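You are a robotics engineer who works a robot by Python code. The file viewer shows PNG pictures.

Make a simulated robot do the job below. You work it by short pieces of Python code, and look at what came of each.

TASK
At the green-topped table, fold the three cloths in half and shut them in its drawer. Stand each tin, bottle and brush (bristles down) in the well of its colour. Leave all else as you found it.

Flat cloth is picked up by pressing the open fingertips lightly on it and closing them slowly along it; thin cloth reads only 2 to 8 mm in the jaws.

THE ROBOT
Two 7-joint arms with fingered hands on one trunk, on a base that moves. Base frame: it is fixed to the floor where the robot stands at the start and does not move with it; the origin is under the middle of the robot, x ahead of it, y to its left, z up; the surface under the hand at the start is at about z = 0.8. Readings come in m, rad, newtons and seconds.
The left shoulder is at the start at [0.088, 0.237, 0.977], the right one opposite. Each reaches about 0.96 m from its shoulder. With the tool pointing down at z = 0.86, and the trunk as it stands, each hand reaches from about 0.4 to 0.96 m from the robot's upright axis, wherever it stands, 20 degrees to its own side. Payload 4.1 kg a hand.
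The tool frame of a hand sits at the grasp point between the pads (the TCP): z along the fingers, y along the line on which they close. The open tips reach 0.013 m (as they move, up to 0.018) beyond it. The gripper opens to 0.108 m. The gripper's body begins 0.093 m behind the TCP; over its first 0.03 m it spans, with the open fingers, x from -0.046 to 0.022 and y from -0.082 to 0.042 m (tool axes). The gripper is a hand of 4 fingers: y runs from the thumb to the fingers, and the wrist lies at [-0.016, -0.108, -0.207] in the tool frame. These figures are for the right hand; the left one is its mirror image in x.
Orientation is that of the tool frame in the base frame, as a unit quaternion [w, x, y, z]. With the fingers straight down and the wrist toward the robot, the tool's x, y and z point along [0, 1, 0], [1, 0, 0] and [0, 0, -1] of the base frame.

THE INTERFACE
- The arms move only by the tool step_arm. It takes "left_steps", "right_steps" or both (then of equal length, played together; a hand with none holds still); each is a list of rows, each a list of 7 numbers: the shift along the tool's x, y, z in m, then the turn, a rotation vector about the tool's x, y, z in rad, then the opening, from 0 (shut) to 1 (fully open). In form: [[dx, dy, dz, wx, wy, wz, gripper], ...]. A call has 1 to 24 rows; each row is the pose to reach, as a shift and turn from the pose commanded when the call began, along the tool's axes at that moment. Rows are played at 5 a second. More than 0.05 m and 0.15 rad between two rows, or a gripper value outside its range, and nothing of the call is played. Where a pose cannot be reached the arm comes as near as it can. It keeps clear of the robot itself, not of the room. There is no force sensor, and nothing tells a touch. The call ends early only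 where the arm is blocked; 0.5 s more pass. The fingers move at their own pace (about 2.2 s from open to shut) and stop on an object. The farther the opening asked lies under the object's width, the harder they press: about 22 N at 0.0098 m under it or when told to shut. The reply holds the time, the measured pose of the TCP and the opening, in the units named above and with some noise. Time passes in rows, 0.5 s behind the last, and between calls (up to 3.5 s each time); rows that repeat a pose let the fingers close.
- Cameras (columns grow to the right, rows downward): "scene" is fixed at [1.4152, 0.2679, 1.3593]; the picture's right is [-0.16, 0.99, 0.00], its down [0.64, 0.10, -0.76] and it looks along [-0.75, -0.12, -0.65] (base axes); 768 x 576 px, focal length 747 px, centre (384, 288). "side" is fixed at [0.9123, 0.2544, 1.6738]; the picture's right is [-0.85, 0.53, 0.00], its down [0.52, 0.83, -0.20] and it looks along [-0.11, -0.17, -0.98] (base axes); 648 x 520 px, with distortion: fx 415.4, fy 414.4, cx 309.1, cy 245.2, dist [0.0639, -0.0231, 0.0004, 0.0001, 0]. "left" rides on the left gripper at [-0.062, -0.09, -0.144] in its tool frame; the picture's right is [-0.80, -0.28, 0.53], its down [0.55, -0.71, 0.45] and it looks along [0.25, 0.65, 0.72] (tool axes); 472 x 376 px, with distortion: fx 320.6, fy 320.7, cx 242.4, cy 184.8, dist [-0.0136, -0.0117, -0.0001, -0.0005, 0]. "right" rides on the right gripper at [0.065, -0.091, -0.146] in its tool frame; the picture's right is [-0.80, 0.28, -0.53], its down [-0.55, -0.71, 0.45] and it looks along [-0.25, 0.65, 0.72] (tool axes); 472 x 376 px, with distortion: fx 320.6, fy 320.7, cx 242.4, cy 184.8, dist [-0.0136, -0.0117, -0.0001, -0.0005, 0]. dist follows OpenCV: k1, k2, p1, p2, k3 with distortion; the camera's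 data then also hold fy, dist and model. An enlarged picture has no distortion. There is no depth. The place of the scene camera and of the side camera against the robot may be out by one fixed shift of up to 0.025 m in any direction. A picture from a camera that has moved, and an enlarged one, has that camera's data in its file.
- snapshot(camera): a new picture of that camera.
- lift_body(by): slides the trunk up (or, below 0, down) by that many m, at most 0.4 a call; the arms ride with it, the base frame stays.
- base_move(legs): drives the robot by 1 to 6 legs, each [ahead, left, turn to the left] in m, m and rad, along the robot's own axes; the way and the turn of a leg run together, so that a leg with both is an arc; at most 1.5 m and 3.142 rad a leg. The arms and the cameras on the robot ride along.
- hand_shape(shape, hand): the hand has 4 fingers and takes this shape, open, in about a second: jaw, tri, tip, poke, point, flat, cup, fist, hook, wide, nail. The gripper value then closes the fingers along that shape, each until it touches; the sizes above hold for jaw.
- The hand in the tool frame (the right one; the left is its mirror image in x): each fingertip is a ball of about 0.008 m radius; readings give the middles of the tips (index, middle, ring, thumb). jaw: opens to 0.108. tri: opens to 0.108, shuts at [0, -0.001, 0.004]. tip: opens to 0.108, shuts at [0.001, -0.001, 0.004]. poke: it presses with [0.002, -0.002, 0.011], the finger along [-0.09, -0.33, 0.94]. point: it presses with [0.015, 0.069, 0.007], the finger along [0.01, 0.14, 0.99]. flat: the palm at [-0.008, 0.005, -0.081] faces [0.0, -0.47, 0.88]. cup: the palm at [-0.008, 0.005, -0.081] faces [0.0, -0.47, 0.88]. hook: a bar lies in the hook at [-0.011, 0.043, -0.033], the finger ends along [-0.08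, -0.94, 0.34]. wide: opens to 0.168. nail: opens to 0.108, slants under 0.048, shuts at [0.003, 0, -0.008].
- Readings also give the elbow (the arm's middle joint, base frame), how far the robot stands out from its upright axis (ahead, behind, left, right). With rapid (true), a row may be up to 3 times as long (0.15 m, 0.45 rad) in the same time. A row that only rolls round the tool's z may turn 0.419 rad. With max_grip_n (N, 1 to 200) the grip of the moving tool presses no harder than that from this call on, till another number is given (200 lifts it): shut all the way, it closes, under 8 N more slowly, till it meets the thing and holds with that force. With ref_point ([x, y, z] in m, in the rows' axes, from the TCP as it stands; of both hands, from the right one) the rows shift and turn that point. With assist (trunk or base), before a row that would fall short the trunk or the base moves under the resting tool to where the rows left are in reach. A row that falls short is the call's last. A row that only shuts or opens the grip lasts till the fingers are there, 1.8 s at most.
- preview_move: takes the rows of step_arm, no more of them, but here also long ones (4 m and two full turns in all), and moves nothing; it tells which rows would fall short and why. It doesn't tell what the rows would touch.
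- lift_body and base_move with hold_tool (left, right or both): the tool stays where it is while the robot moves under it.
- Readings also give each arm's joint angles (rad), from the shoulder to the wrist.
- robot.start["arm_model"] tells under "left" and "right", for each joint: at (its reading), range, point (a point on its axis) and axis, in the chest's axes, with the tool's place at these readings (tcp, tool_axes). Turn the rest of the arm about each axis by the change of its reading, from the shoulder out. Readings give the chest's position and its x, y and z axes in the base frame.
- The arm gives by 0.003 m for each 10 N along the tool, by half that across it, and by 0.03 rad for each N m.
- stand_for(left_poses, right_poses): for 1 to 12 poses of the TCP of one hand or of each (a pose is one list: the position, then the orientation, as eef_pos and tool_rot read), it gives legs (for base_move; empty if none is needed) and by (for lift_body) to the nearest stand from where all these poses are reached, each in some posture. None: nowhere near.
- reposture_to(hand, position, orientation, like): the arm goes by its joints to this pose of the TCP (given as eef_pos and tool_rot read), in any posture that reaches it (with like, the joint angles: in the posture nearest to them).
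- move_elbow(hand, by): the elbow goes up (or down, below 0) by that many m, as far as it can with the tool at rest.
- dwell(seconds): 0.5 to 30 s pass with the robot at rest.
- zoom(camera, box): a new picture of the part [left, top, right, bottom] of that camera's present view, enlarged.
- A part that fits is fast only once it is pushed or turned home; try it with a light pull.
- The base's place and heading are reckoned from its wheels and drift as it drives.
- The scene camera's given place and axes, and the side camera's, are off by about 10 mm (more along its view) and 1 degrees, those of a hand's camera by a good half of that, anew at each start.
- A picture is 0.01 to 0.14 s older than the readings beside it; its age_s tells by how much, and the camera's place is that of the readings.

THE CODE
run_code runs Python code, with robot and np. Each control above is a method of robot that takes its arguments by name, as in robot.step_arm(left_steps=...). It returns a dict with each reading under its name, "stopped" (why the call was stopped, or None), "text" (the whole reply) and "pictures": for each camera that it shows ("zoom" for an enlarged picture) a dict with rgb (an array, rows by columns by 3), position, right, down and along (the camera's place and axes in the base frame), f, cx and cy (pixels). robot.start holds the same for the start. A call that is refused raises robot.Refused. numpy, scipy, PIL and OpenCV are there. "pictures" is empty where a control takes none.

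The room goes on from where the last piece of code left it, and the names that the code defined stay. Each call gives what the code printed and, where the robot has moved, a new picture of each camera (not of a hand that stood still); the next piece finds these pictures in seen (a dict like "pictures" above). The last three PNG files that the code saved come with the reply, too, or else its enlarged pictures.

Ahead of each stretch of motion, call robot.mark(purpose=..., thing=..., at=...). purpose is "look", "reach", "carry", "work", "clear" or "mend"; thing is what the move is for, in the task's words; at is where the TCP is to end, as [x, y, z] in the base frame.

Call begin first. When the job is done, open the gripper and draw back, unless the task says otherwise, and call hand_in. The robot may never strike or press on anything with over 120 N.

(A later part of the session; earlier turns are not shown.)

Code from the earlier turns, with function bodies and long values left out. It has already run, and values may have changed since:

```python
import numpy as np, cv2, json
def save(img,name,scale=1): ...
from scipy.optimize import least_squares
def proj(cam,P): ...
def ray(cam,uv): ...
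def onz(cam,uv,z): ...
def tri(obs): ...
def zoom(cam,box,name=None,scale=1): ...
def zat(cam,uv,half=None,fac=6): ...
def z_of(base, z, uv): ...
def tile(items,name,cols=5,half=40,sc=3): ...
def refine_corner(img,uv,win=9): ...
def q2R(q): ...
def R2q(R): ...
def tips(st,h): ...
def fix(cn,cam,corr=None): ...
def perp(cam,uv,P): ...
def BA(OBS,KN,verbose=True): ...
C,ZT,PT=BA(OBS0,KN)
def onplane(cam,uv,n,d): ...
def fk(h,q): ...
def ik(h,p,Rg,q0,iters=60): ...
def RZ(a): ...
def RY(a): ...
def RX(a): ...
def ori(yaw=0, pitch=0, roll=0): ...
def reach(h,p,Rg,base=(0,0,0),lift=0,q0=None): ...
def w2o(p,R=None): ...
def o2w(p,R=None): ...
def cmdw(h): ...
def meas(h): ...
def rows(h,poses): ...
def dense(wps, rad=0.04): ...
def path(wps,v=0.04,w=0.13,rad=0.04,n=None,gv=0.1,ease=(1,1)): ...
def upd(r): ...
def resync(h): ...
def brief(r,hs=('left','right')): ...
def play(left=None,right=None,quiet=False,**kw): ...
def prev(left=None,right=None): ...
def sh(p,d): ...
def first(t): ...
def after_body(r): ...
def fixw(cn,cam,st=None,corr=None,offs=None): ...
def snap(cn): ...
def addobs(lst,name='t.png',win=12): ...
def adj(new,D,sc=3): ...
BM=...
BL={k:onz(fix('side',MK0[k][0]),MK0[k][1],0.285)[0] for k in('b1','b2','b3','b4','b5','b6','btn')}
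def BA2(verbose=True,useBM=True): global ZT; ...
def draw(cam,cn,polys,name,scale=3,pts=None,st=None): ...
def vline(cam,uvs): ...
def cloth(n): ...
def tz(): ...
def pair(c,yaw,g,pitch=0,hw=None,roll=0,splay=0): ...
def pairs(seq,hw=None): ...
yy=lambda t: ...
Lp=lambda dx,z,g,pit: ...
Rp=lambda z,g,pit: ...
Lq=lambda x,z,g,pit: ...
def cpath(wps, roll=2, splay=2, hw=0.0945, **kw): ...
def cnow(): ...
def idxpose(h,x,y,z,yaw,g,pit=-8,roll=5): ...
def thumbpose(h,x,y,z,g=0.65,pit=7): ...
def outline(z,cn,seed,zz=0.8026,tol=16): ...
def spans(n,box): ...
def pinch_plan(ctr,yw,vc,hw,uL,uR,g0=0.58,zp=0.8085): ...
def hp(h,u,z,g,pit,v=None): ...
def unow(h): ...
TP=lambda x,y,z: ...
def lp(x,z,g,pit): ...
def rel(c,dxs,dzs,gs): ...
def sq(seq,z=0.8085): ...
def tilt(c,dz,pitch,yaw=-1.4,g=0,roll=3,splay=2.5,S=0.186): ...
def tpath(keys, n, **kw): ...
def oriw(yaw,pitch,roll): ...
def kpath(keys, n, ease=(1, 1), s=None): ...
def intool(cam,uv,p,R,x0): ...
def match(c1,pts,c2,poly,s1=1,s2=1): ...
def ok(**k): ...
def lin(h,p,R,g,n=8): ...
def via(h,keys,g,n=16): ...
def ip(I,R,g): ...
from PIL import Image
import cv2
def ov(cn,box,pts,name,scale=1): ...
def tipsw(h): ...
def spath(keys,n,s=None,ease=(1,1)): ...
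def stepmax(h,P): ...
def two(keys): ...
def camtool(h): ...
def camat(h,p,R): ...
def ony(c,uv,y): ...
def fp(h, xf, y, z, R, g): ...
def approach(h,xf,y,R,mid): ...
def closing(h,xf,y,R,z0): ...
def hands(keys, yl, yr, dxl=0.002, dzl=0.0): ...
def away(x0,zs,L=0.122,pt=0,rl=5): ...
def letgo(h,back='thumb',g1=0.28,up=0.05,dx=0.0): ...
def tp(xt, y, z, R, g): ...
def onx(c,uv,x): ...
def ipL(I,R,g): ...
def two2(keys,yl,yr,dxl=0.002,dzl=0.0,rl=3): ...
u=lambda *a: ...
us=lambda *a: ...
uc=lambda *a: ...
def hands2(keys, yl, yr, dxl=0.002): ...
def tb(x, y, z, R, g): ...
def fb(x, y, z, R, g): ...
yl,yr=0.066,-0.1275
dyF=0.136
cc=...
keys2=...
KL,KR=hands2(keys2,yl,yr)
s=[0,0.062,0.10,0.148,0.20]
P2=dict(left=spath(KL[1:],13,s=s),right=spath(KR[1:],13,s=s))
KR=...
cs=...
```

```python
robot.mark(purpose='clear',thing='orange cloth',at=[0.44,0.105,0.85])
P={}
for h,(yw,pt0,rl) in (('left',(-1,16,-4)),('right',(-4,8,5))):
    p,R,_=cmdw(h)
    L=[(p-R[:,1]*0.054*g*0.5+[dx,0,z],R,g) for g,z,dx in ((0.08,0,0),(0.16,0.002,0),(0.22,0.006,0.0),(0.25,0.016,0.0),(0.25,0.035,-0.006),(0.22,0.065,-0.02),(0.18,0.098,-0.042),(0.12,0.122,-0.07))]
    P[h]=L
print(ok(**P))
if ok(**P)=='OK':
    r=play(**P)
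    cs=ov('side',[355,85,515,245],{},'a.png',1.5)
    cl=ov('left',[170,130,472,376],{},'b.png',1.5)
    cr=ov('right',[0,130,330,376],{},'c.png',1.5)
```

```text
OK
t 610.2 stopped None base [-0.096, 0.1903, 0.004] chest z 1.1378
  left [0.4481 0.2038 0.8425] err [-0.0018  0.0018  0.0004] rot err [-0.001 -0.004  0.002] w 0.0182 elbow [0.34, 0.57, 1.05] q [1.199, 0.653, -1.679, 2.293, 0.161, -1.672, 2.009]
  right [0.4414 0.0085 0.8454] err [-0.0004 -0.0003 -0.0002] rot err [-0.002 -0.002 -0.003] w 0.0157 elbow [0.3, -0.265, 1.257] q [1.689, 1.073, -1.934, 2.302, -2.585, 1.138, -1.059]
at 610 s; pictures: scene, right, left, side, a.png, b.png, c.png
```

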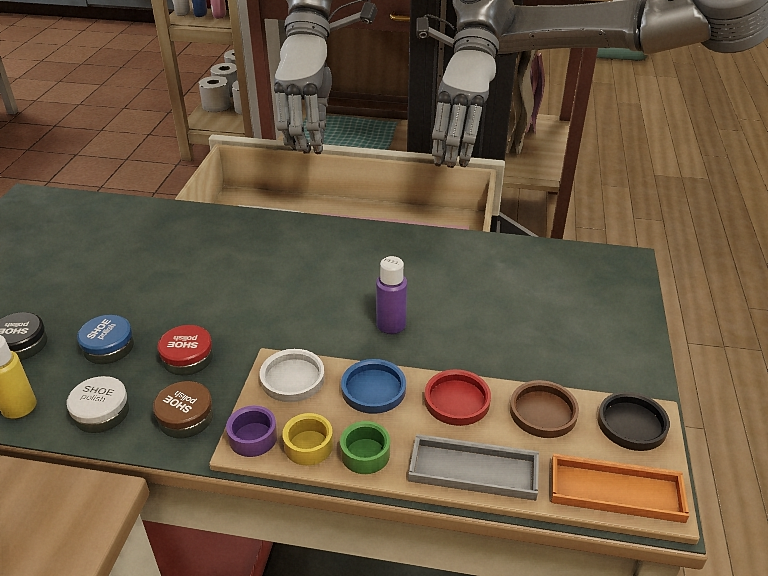

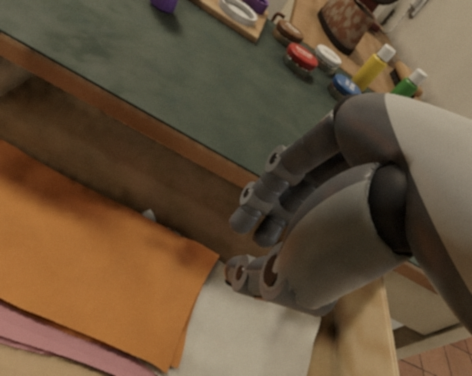

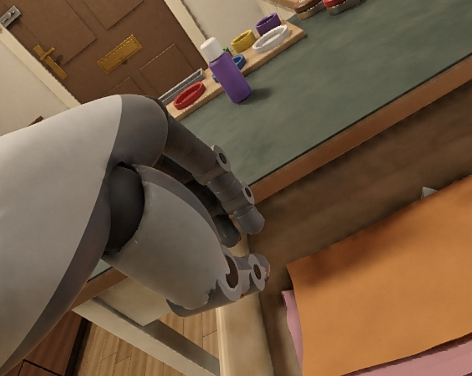

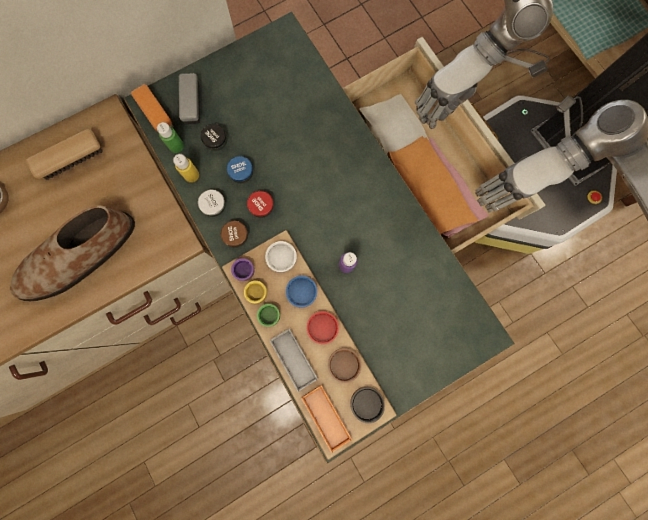

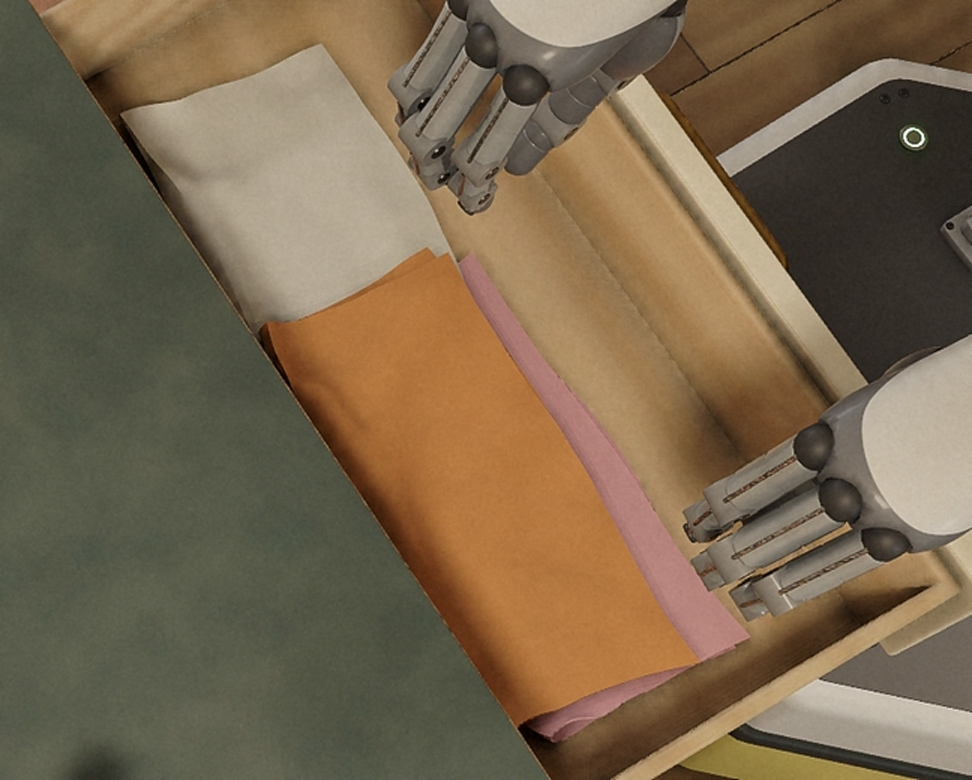

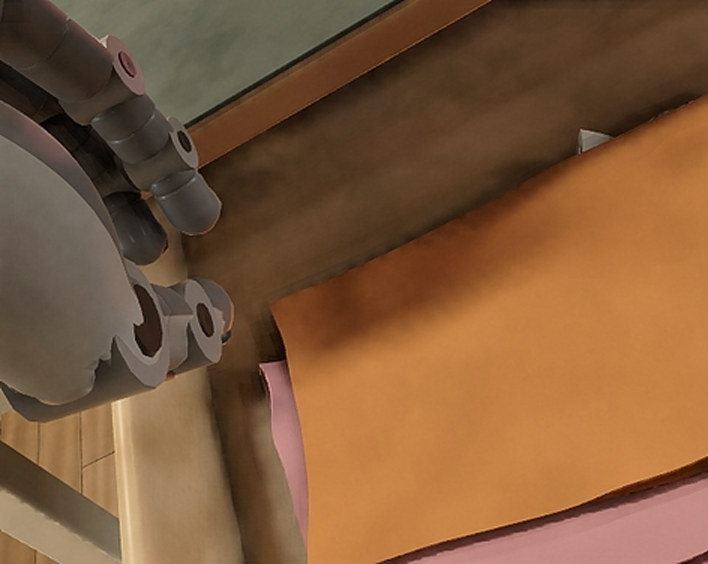

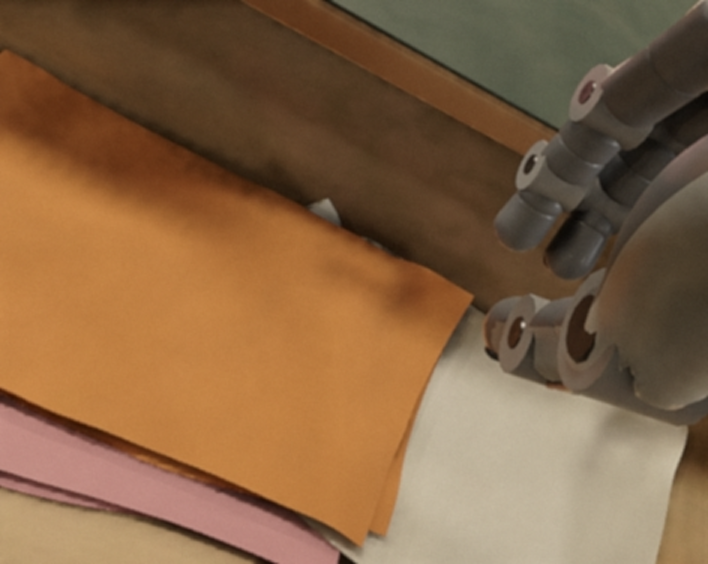

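```python
cs=ov('side',[355,85,425,150],{},'a.png',1.5)
cr=ov('right',[200,290,340,376],{},'c.png',1.5)
z=zoom('side',[355,85,425,150])['rgb'].astype(float)
g=cv2.GaussianBlur(z.mean(2),(0,0),1.5);hp=g-cv2.GaussianBlur(g,(0,0),18)
Image.fromarray(np.clip(128+hp*16,0,255).astype(np.uint8)).resize((972,780)).save('/tmp/b.png')
```

```text
at 610 s; pictures: a.png, c.png, b.png
```

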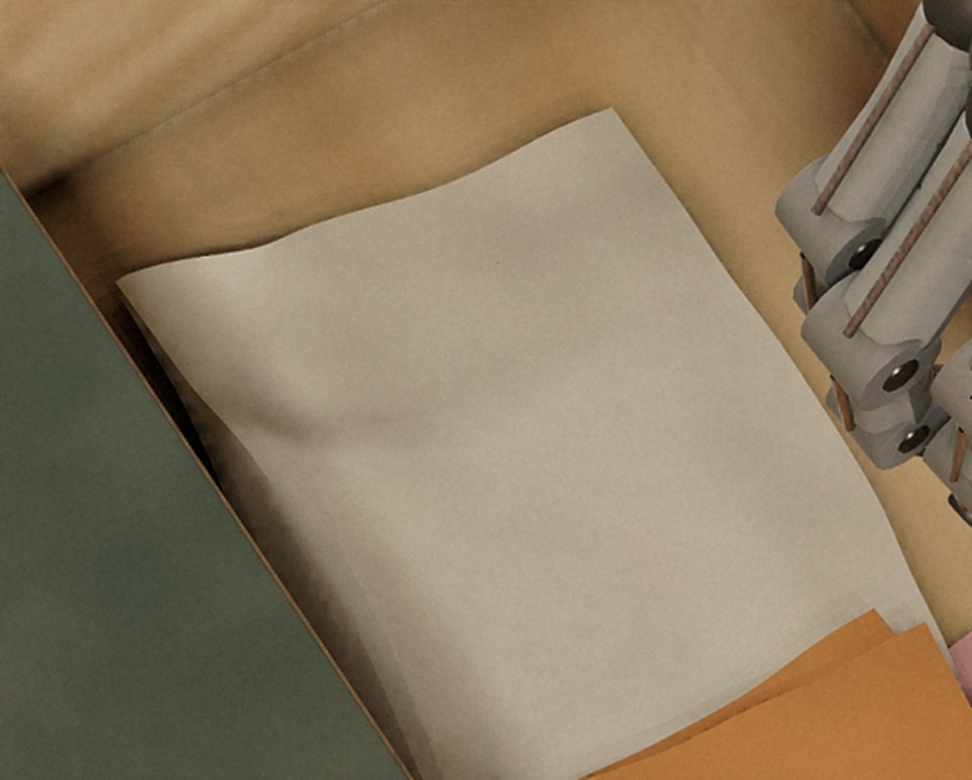

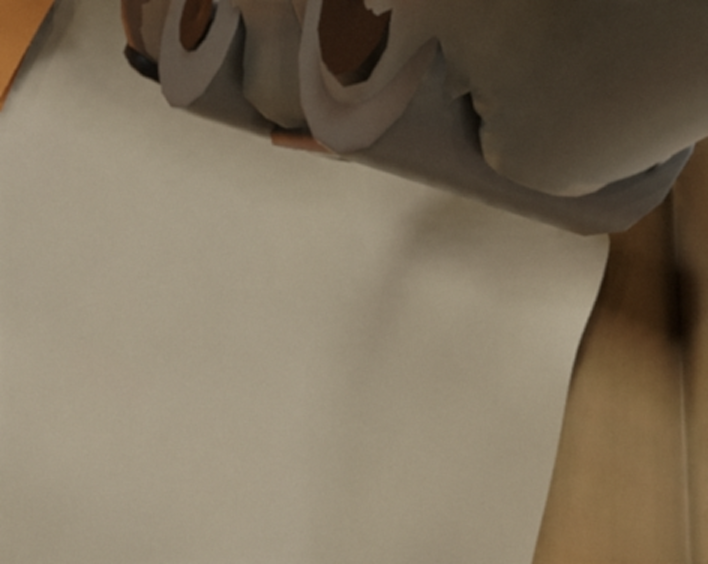

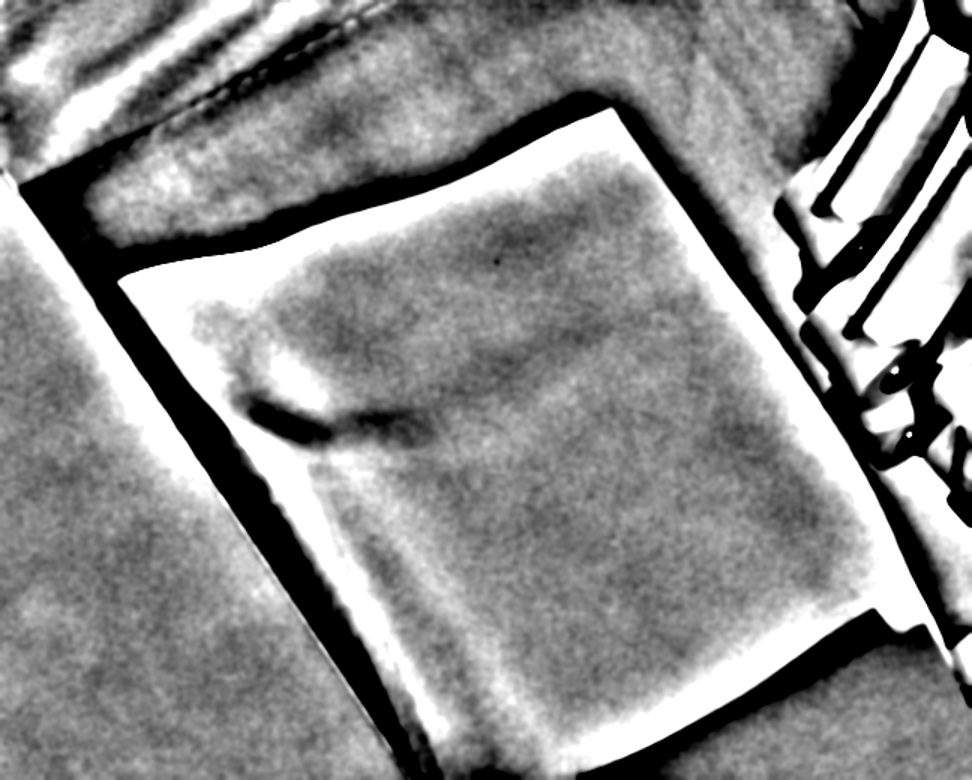

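```python
print(BL,[ (k,s) for k,cam,uv,s,od in BM])
print({n:PT[n] for n in PT if n[:3] not in('or_','pk_','wh_')})
sA=ov('side',[120,60,250,190],{},'a.png',1.6)
sB=ov('side',[170,140,300,260],{},'b.png',1.6)
cA=ov('scene',[0,300,240,450],{},'c.png',1.35)
```

```text
{'b1': array([ 0.116 , -0.2236,  0.2823]), 'b2': array([ 0.2426, -0.0955,  0.2816]), 'b3': array([0.2464, 0.0836, 0.2819]), 'b4': array([0.2438, 0.095 , 0.2815]), 'b5': array([0.1215, 0.2202, 0.283 ]), 'b6': array([0.1006, 0.2287, 0.283 ]), 'btn': array([-0.062 , -0.192 ,  0.2834])} [('b1', 0), ('b2', 0), ('b3', 0), ('b4', 0), ('b5', 0), ('b6', 0), ('btn', 0), ('b1', 1), ('b2', 1), ('b3', 1), ('b4', 1), ('btn', 1)]
{'tab_fl': array([1.0227, 0.4816, 0.8   ]), 'tab_nl': array([0.5743, 0.4924, 0.7999])}
at 610 s; pictures: a.png, b.png, c.png
```

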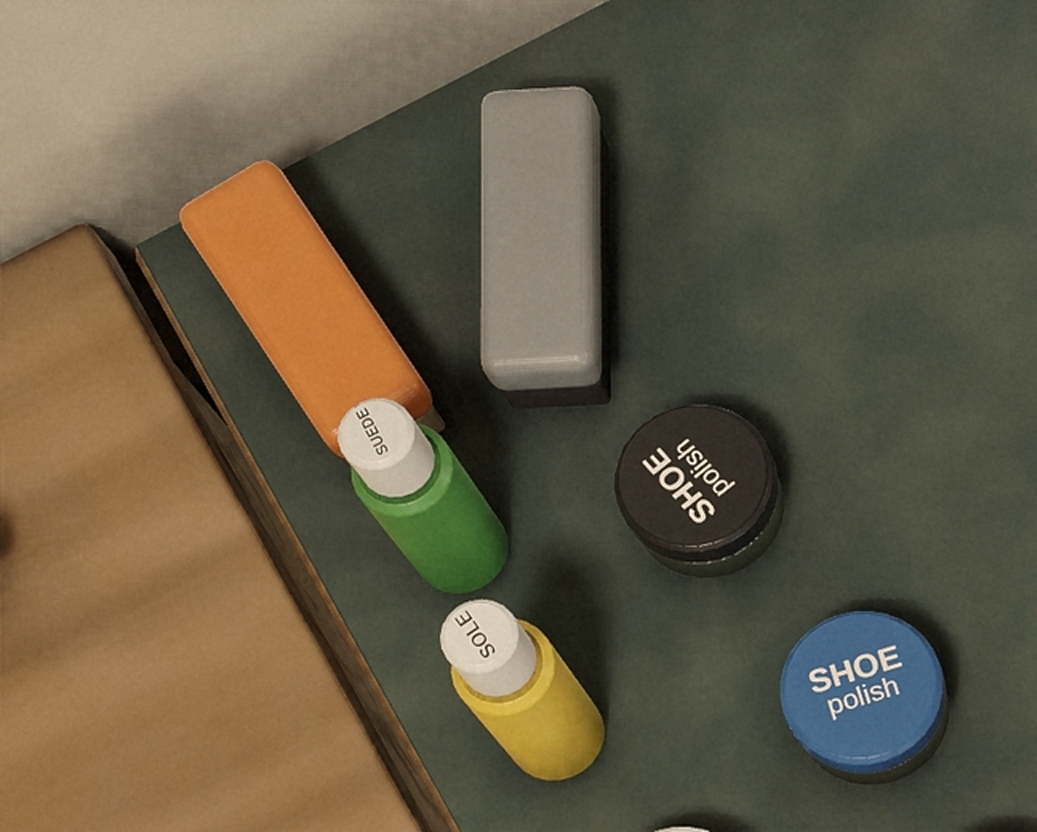

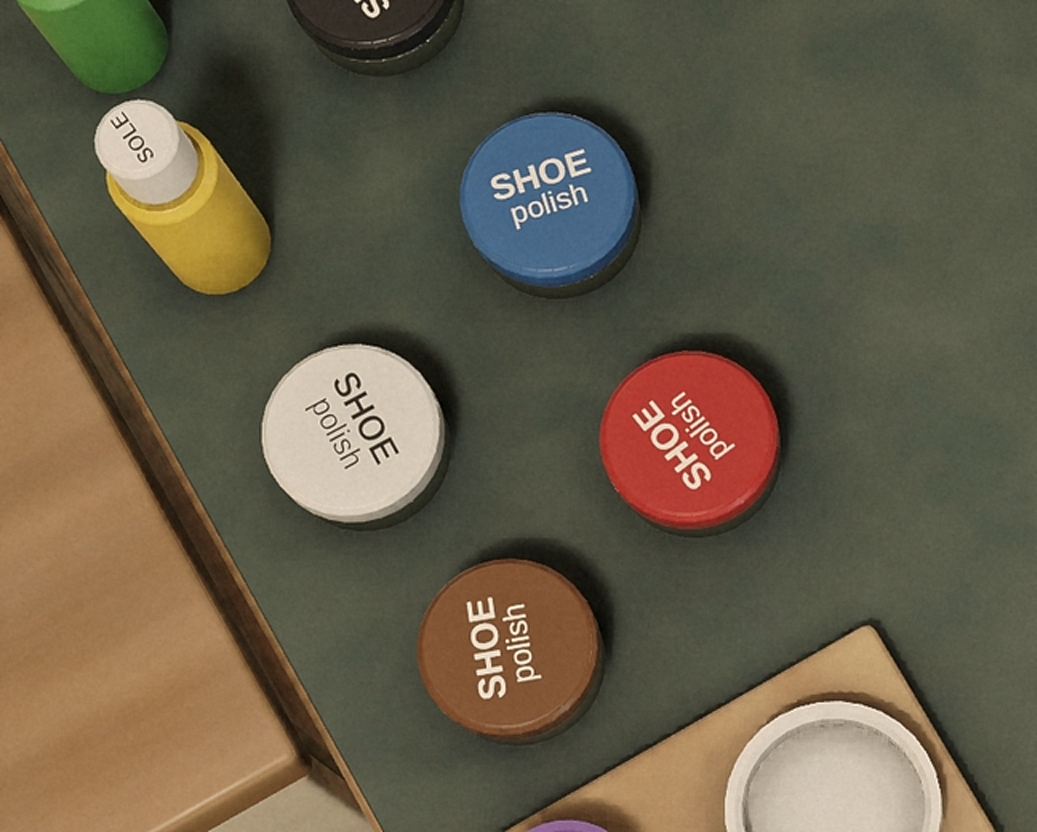

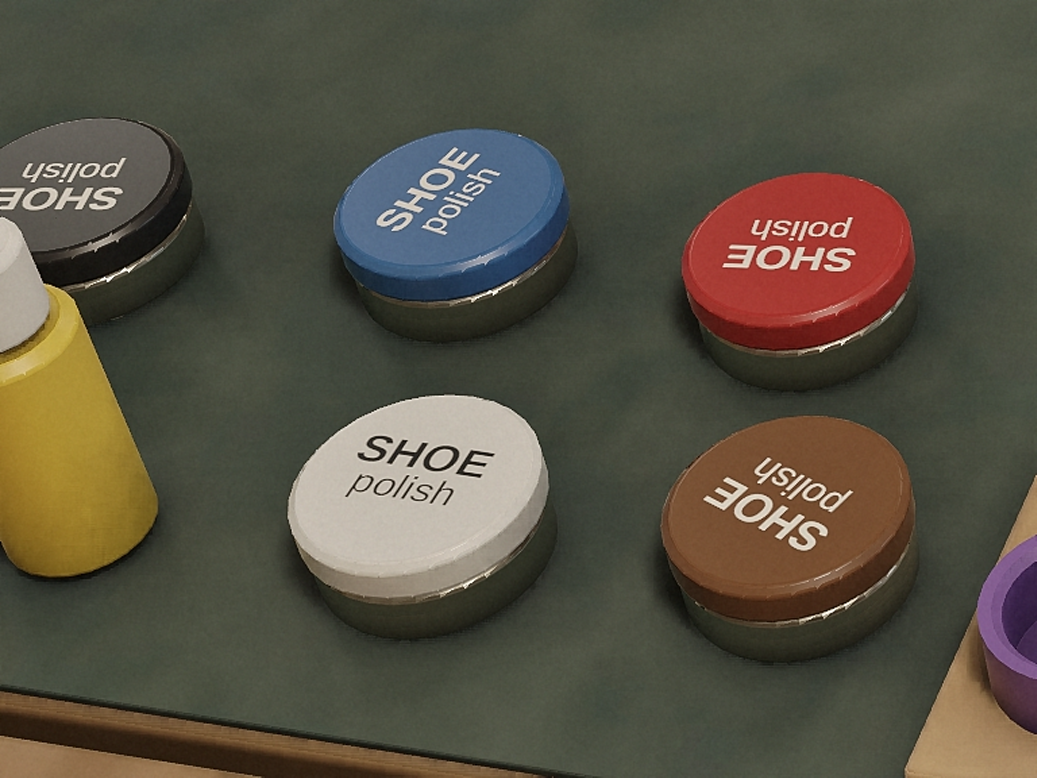

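```python
sC=ov('side',[215,225,345,345],{},'a.png',1.6)
sD=ov('side',[260,320,410,470],{},'b.png',1.6)
cB=ov('scene',[205,335,505,495],{},'c.png',1.35)
```

```text
at 610 s; pictures: a.png, b.png, c.png
```

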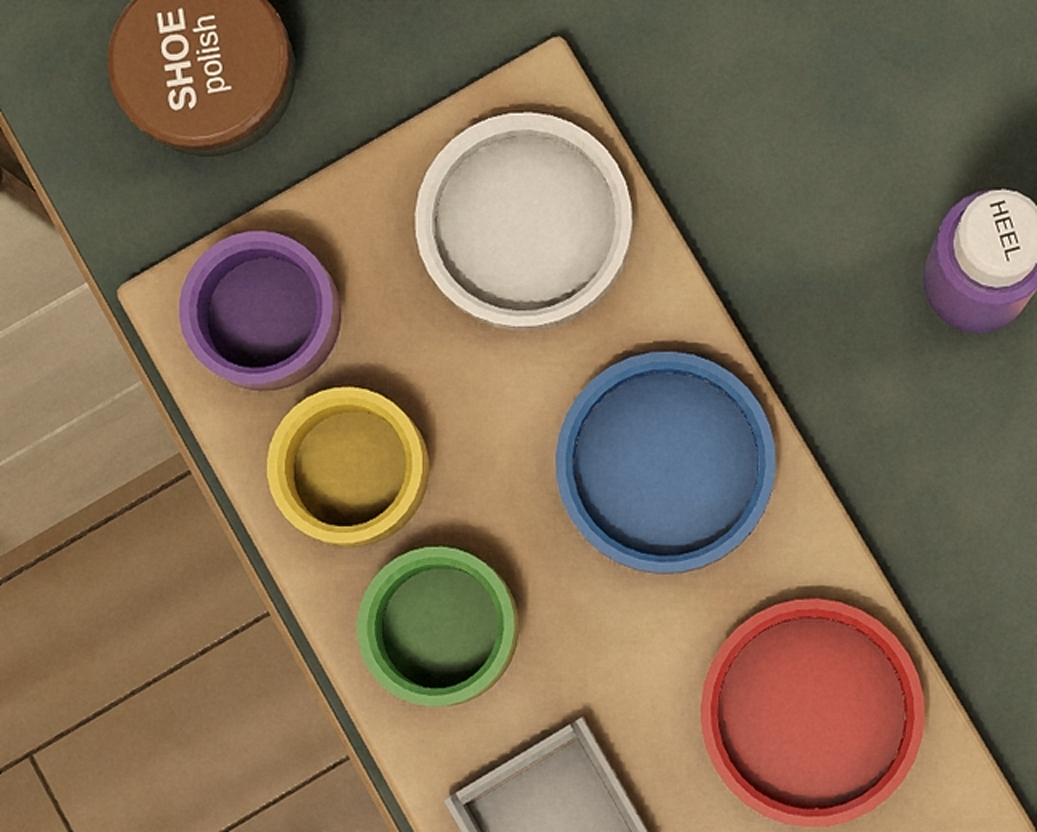

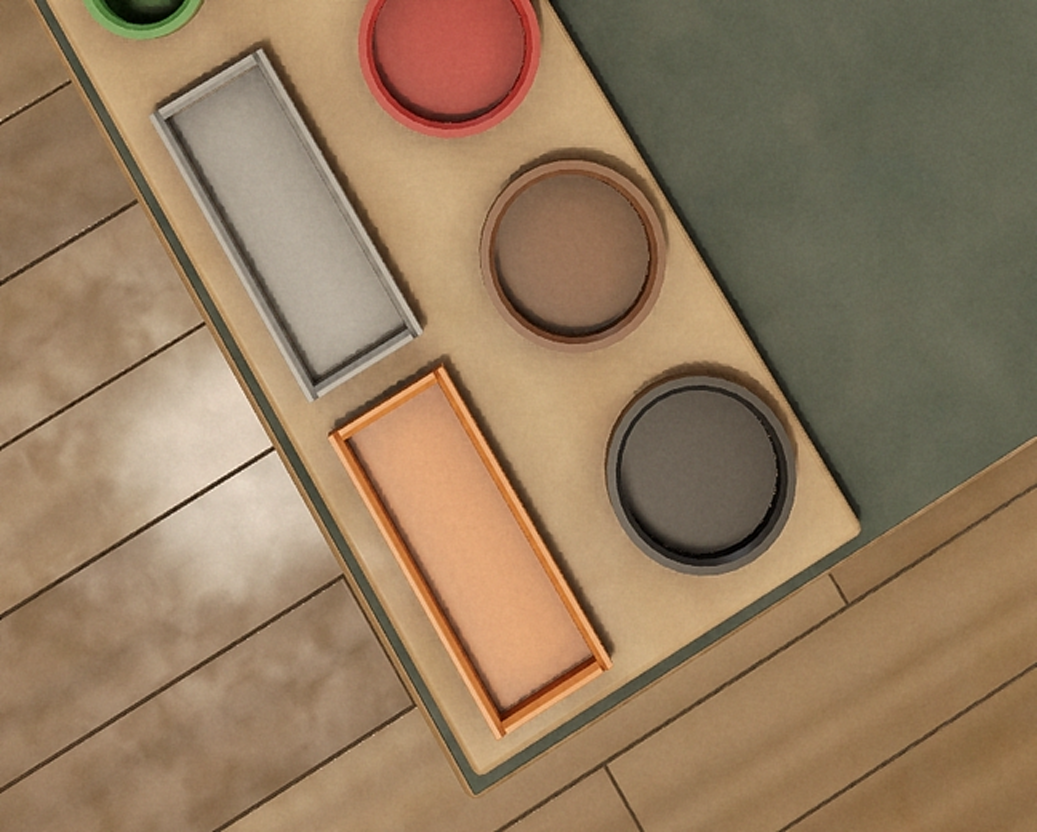

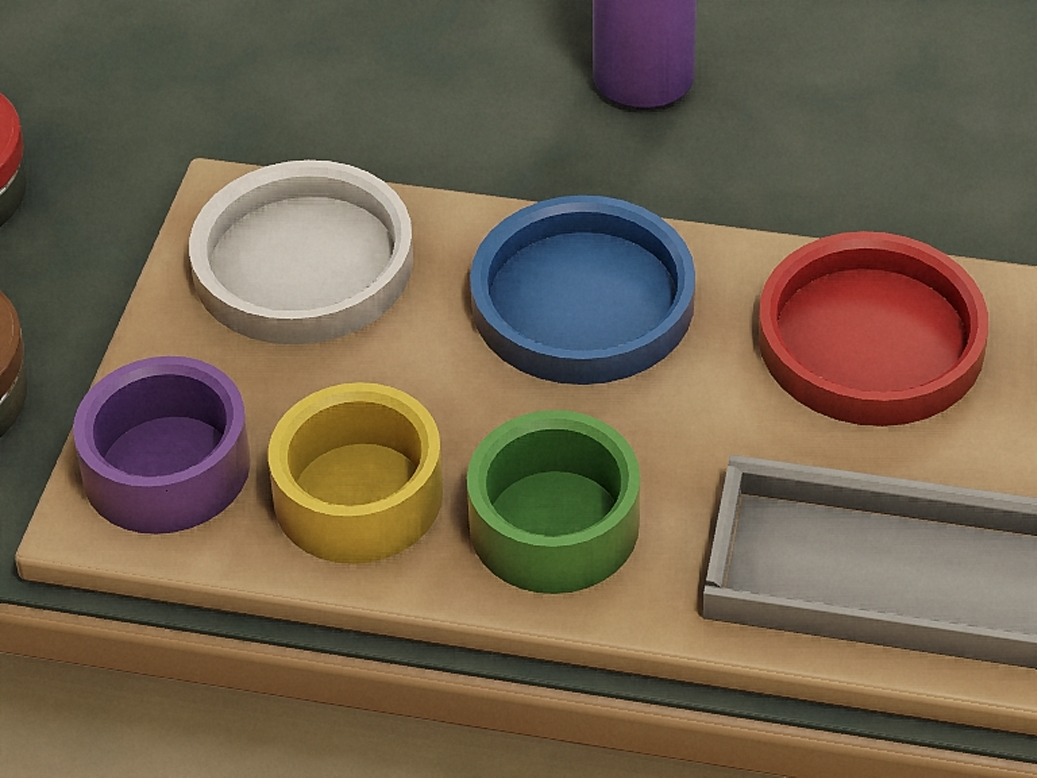

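```python
cC=ov('scene',[400,370,710,545],{},'a.png',1.35)
cD=ov('scene',[340,245,445,340],{},'b.png',1.0)
sE=ov('side',[325,240,375,285],{},'c.png',1.0)
```

```text
at 610 s; pictures: a.png, b.png, c.png
```

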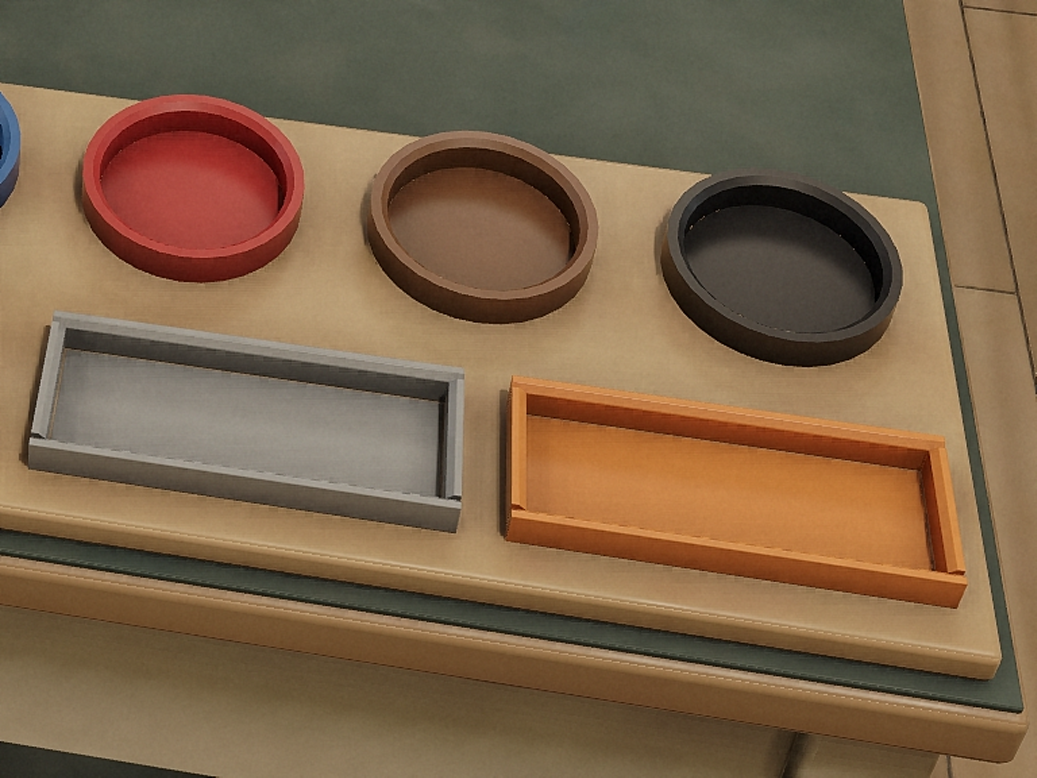

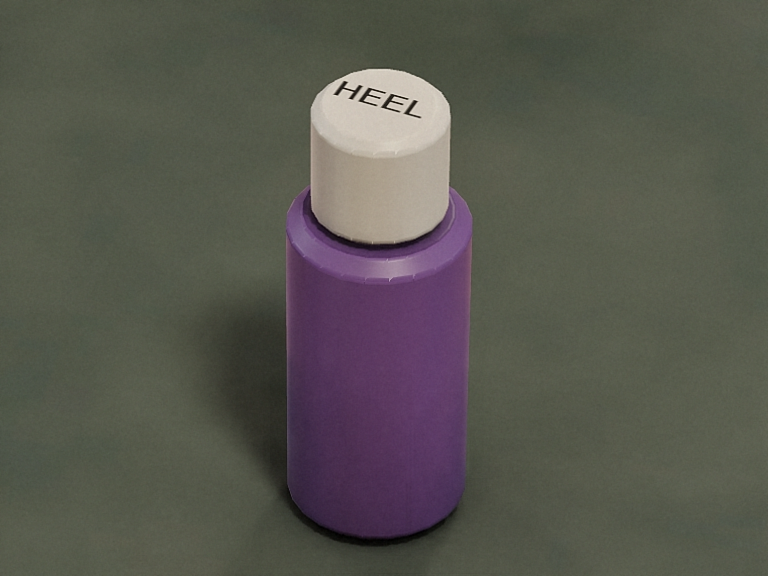

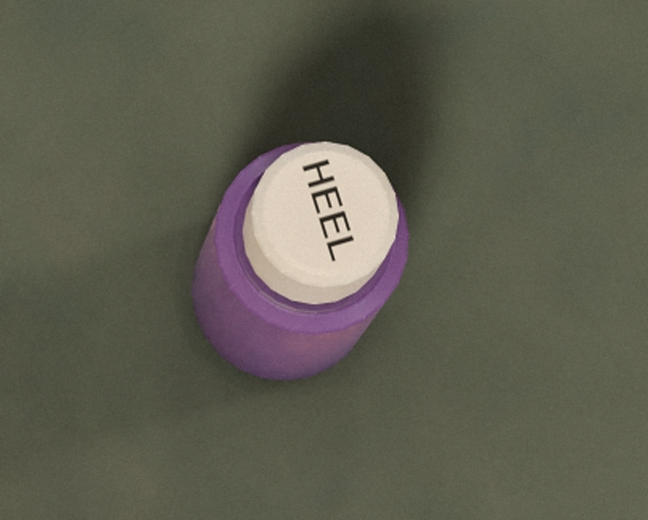

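```python
def U(q,s): return (np.array(q,float)+0.5)/s-0.5
def circ(obs,z0=0.82,zfix=None):
    def pts(z): return np.vstack([onz(c,U(q,s),z) for c,s,Q in obs for q in Q])[:,:2]
    P0=pts(z0);c0=P0.mean(0);r0=np.linalg.norm(P0-c0,axis=1).mean()
    def res(x): return np.linalg.norm(pts(zfix or x[2])-x[:2],axis=1)-x[3]
    s=least_squares(res,[*c0,z0,r0]);x=s.x.copy()
    if zfix:x[2]=zfix
    return x,round(float(np.abs(s.fun).max()),4)
W={}
W['white']=circ([(sC,1.6,[(524,112),(415,218),(631,215),(524,324)]),(cB,1.35,[(310,160),(190,243),(412,232),(295,320)])])
W['blue']=circ([(sC,1.6,[(666,352),(556,461),(776,461),(666,571)]),(cB,1.35,[(586,195),(471,277),(695,274),(580,358)])])
W['red']=circ([(sC,1.6,[(813,599),(701,711),(924,712),(813,825)]),(cB,1.35,[(868,231),(759,312),(989,316),(878,399)])])
W['brown']=circ([(sD,1.6,[(573,160),(480,254),(666,256),(573,351)]),(cC,1.35,[(474,131),(371,207),(599,222),(495,298)])])
W['black']=circ([(sD,1.6,[(701,376),(606,473),(797,477),(701,575)]),(cC,1.35,[(766,171),(666,243),(903,269),(803,342)])])
W['purple']=circ([(sC,1.6,[(258,231),(179,309),(337,308),(258,387)]),(cB,1.35,[(170,356),(75,426),(245,415),(150,487)])])
W['yellow']=circ([(sC,1.6,[(346,386),(267,465),(426,465),(346,545)]),(cB,1.35,[(360,382),(269,452),(440,446),(350,516)])])
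W['green']=circ([(sC,1.6,[(437,546),(358,626),(517,626),(437,707)]),(cB,1.35,[(555,410),(467,479),(640,478),(552,546)])])
for k in W: print(k,W[k])
RW={}
for k,S_,C_ in (('grey',[(260,49),(150,116),(312,401),(422,331)],[(54,313),(29,441),(461,503),(464,369)]),('orange',[(441,364),(329,436),(499,739),(612,664)],[(512,377),(507,513),(967,578),(944,437)])):
    T=[tri([(sD,U(a,1.6)),(cC,U(b,1.35))]) for a,b in zip(S_,C_)];Pn=np.array([t[0] for t in T]);RW[k]=Pn
    d=(Pn[3]-Pn[0]+Pn[2]-Pn[1])/2;w=(Pn[1]-Pn[0]+Pn[2]-Pn[3])/2
    print(k,Pn,[round(t[1][0],4) for t in T],'c',Pn.mean(0),'len',np.linalg.norm(d),'wid',np.linalg.norm(w),'yaw',np.degrees(np.arctan2(-d[0],d[1])))
# inner floors
print('white floor',circ([(sC,1.6,[(527,131),(437,220),(615,218),(527,307)]),(cB,1.35,[(310,197),(394,250),(230,220)])],0.81))
print('blue floor',circ([(sC,1.6,[(667,371),(575,462),(758,461),(667,553)]),(cB,1.35,[(586,233),(491,290),(674,288)])],0.81))
print('yellow floor',circ([(sC,1.6,[(350,406),(295,462),(407,462)]),(cB,1.35,[(360,444),(301,478),(415,472)])],0.81))
print('board',tri([(sC,U((560,34),1.6)),(cB,U((193,157),1.35))]),tri([(sC,U((116,290),1.6)),(cB,U((15,558),1.35))]),tri([(sD,U((862,528),1.6)),(cC,U((925,202),1.35))]))
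print('grey floor',tri([(sD,U((258,66),1.6)),(cC,U((65,349),1.35))]))
```

```text
white (array([0.8887, 0.0866, 0.8233, 0.0331]), 0.0004)
blue (array([0.8907, 0.1727, 0.8237, 0.033 ]), 0.0002)
red (array([0.8928, 0.2584, 0.8238, 0.033 ]), 0.0003)
brown (array([0.8948, 0.3441, 0.8235, 0.033 ]), 0.0005)
black (array([0.897 , 0.4301, 0.8227, 0.0331]), 0.0005)
purple (array([0.971 , 0.0694, 0.8323, 0.0234]), 0.0008)
yellow (array([0.9722, 0.124 , 0.8324, 0.0234]), 0.0006)
green (array([0.9735, 0.1788, 0.8322, 0.0232]), 0.0004)
grey [[0.952  0.2236 0.8228]
 [0.9978 0.2227 0.8242]
 [0.9996 0.3371 0.8238]
 [0.9543 0.3379 0.8231]] [0.0, 0.0003, 0.0001, 0.0003] c [0.9759 0.2803 0.8235] len 0.11435582510426051 wid 0.04564004805927882 yaw -1.0349599763954536
orange [[0.9546 0.351  0.8226]
 [1.0007 0.3496 0.8236]
 [1.0031 0.4647 0.8245]
 [0.9573 0.4657 0.823 ]] [0.0004, 0.0005, 0.0001, 0.0004] c [0.9789 0.4077 0.8234] len 0.1149204939255681 wid 0.045991370538717255 yaw -1.2852145691931358
white floor (array([0.8878, 0.0852, 0.8125, 0.0278]), 0.0009)
blue floor (array([0.8904, 0.1722, 0.8123, 0.0277]), 0.0002)
yellow floor (array([0.9722, 0.1226, 0.8128, 0.0173]), 0.001)
board (array([0.8483, 0.0404, 0.8116]), [5.75582369034654e-05, 5.755823690351004e-05]) (array([1.0067, 0.037 , 0.8113]), [0.00016377699882089478, 0.00016377699882085737]) (array([0.8585, 0.4776, 0.8112]), [0.00035809256799785704, 0.0003580925679980417])
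grey floor (array([0.9562, 0.2279, 0.8129]), [0.0003432985799590254, 0.0003432985799589694])
at 610 s; pictures: none, as the robot has not moved
```

```python
def cylpts(c,r,z0,z1,n=90):
    a=np.linspace(0,2*np.pi,n,endpoint=False)
    return np.vstack([np.stack([c[0]+r*np.cos(a),c[1]+r*np.sin(a),np.full(n,z)],1) for z in (z0,z1)])
def extent(cam,s,Pw):
    q=(proj(cam,Pw)+0.5)*s-0.5
    return dict(l=q[:,0].min(),r=q[:,0].max(),t=q[:,1].min(),b=q[:,1].max())
def cylfit(obs,x0,fixed={}):
    # x: cx,cy,r,z0,z1
    def full(x):
        x=x.copy()
        for i,v in fixed.items():x[i]=v
        return x
    def res(x):
        x=full(x);Pw=cylpts(x[:2],x[2],x[3],x[4],180);r=[]
        for cam,s,D in obs:
            e=extent(cam,s,Pw);r+=[e[k]-v for k,v in D.items()]
        return np.array(r)
    s=least_squares(res,np.array(x0,float),x_scale=0.001,diff_step=1e-4);return full(s.x),np.round(s.fun,1)
O={}
x0=[0.866,-0.039,0.026,0.815,0.823]
O['red']=cylfit([(sB,1.6,dict(l=599,r=780,t=351,b=528)),(cA,1.35,dict(l=682,r=915,t=172,b=349))],x0)
O['blue']=cylfit([(sB,1.6,dict(l=460,r=638,t=112,b=286)),(cA,1.35,dict(l=334,r=570,t=128,b=301))],[0.863,-0.13]+x0[2:])
O['white']=cylfit([(sB,1.6,dict(l=261,r=446,t=344,b=522)),(cA,1.35,dict(l=288,r=549,t=394,b=597))],[0.95,-0.10]+x0[2:])
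O['brown']=cylfit([(sB,1.6,dict(l=417,r=601,t=558,b=737)),(cA,1.35,dict(l=662,r=916,t=415,b=622))],[0.95,-0.02]+x0[2:])
O['black']=cylfit([(sA,1.6,dict(l=614,r=781,t=404,b=561)),(cA,1.35,dict(r=193,t=117))],[0.873,-0.228]+x0[2:],{3:0.8155})
for k in O: print(k,O[k])
print('tin body',cylfit([(sB,1.6,dict(b=536)),(cA,1.35,dict(r=918,b=390))],[*O['red'][0][:2],0.025,0.7996,0.813],{0:O['red'][0][0],1:O['red'][0][1],3:0.7996,4:0.813}))
b=cylfit([(sE,1.0,dict(l=193,r=409,b=379)),(cD,1.0,dict(l=286,r=473,b=541))],[0.779,0.175,0.0165,0.7996,0.869],{3:0.801,4:0.869});print('purple body',b)
print('purple cap',cylfit([(sE,1.0,dict(l=243,r=398,t=141,b=303)),(cD,1.0,dict(l=310,r=451,t=69,b=243))],[0.779,0.175,0.012,0.873,0.892]))
print('yellow cap',cylfit([(sA,1.6,dict(l=440,r=536,t=599,b=696))],[0.96,-0.19,0.012,0.873,0.892],{2:0.0122,3:0.8735,4:0.8925}))
print('yellow body',cylfit([(sA,1.6,dict(l=452,r=605,b=780)),(cA,1.35,dict(r=158,b=577))],[0.96,-0.19,0.0165,0.801,0.869],{3:0.801,4:0.869}))
print('green cap',cylfit([(sA,1.6,dict(l=336,r=435,t=398,b=497))],[0.96,-0.27,0.012,0.873,0.892],{2:0.0122,3:0.8735,4:0.8925}))
print('green body',cylfit([(sA,1.6,dict(l=350,r=509,b=593))],[0.96,-0.27,0.0165,0.801,0.869],{2:0.0165,3:0.801,4:0.869}))
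for z in (0.825,0.83,0.835):
    G=np.vstack([onz(sA,U(q,1.6),z) for q in ((481,90),(596,86),(601,386),(482,390))]);print('grey',z,G.mean(0),np.linalg.norm(G[1]-G[0]),np.linalg.norm(G[2]-G[1]))
print('bristle bottom',onz(sA,U((510,407),1.6),0.7996),onz(sA,U((610,403),1.6),0.7996))
sF=ov('side',[125,65,215,135],{},'a.png',1.6)
cr=ov('right',[330,30,472,130],{},'b.png',1.6)
```

```text
red (array([ 0.8662, -0.0377,  0.0278,  0.8175,  0.8254]), array([ 0.3, -0.6, -0.5,  0.2,  0. ,  0.3,  0.1, -0.1]))
blue (array([ 0.8636, -0.1306,  0.0278,  0.817 ,  0.8255]), array([-0.2, -0.2, -0.2, -0.2,  0.2,  0.2,  0. ,  0.1]))
white (array([ 0.9549, -0.0959,  0.0281,  0.8176,  0.825 ]), array([-0. , -1.2, -0.7, -0.5,  0.2,  1. ,  0.2,  0.1]))
brown (array([ 0.9478, -0.0096,  0.0277,  0.8164,  0.825 ]), array([ 0.5,  0.2, -0.3,  1.1, -0.1, -0.8, -0. , -0.1]))
black (array([ 0.8738, -0.229 ,  0.0278,  0.8155,  0.8247]), array([ 1. , -1.4, -1.4,  0.8,  0.5,  0.4]))
tin body (array([ 0.8662, -0.0377,  0.0254,  0.7996,  0.813 ]), array([-0.3, -2.3,  3.4]))
purple body (array([0.7777, 0.174 , 0.0166, 0.801 , 0.869 ]), array([ 0.7,  2. , -1.7,  1.1, -1.8,  4.9]))
purple cap (array([0.7784, 0.1743, 0.0124, 0.8709, 0.891 ]), array([-0.8, -0. , -0.7, -0.3,  1.3,  0.1,  0.2, -0. ]))
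yellow cap (array([ 0.9618, -0.1802,  0.0122,  0.8735,  0.8925]), array([ 0.9, -0.9,  1. , -1. ]))
yellow body (array([ 0.9609, -0.1818,  0.0158,  0.801 ,  0.869 ]), array([ 1.3, -0.1, -2.2,  0.6,  2.3]))
green cap (array([ 0.9571, -0.259 ,  0.0122,  0.8735,  0.8925]), array([ 2. , -2.1,  1.2, -1.2]))
green body (array([ 0.9564, -0.2612,  0.0165,  0.801 ,  0.869 ]), array([-0.8,  0.9, -0. ]))
grey 0.825 [ 0.8754 -0.3382  0.825 ] 0.041332928923696124 0.11733710750981914
grey 0.83 [ 0.8756 -0.3348  0.83  ] 0.0410942680341503 0.11665959011184518
grey 0.835 [ 0.8759 -0.3314  0.835 ] 0.040855607144604476 0.11598207271387112
bristle bottom [[ 0.916  -0.3017  0.7996]] [[ 0.8846 -0.2839  0.7996]]
at 610 s; pictures: a.png, b.png
```

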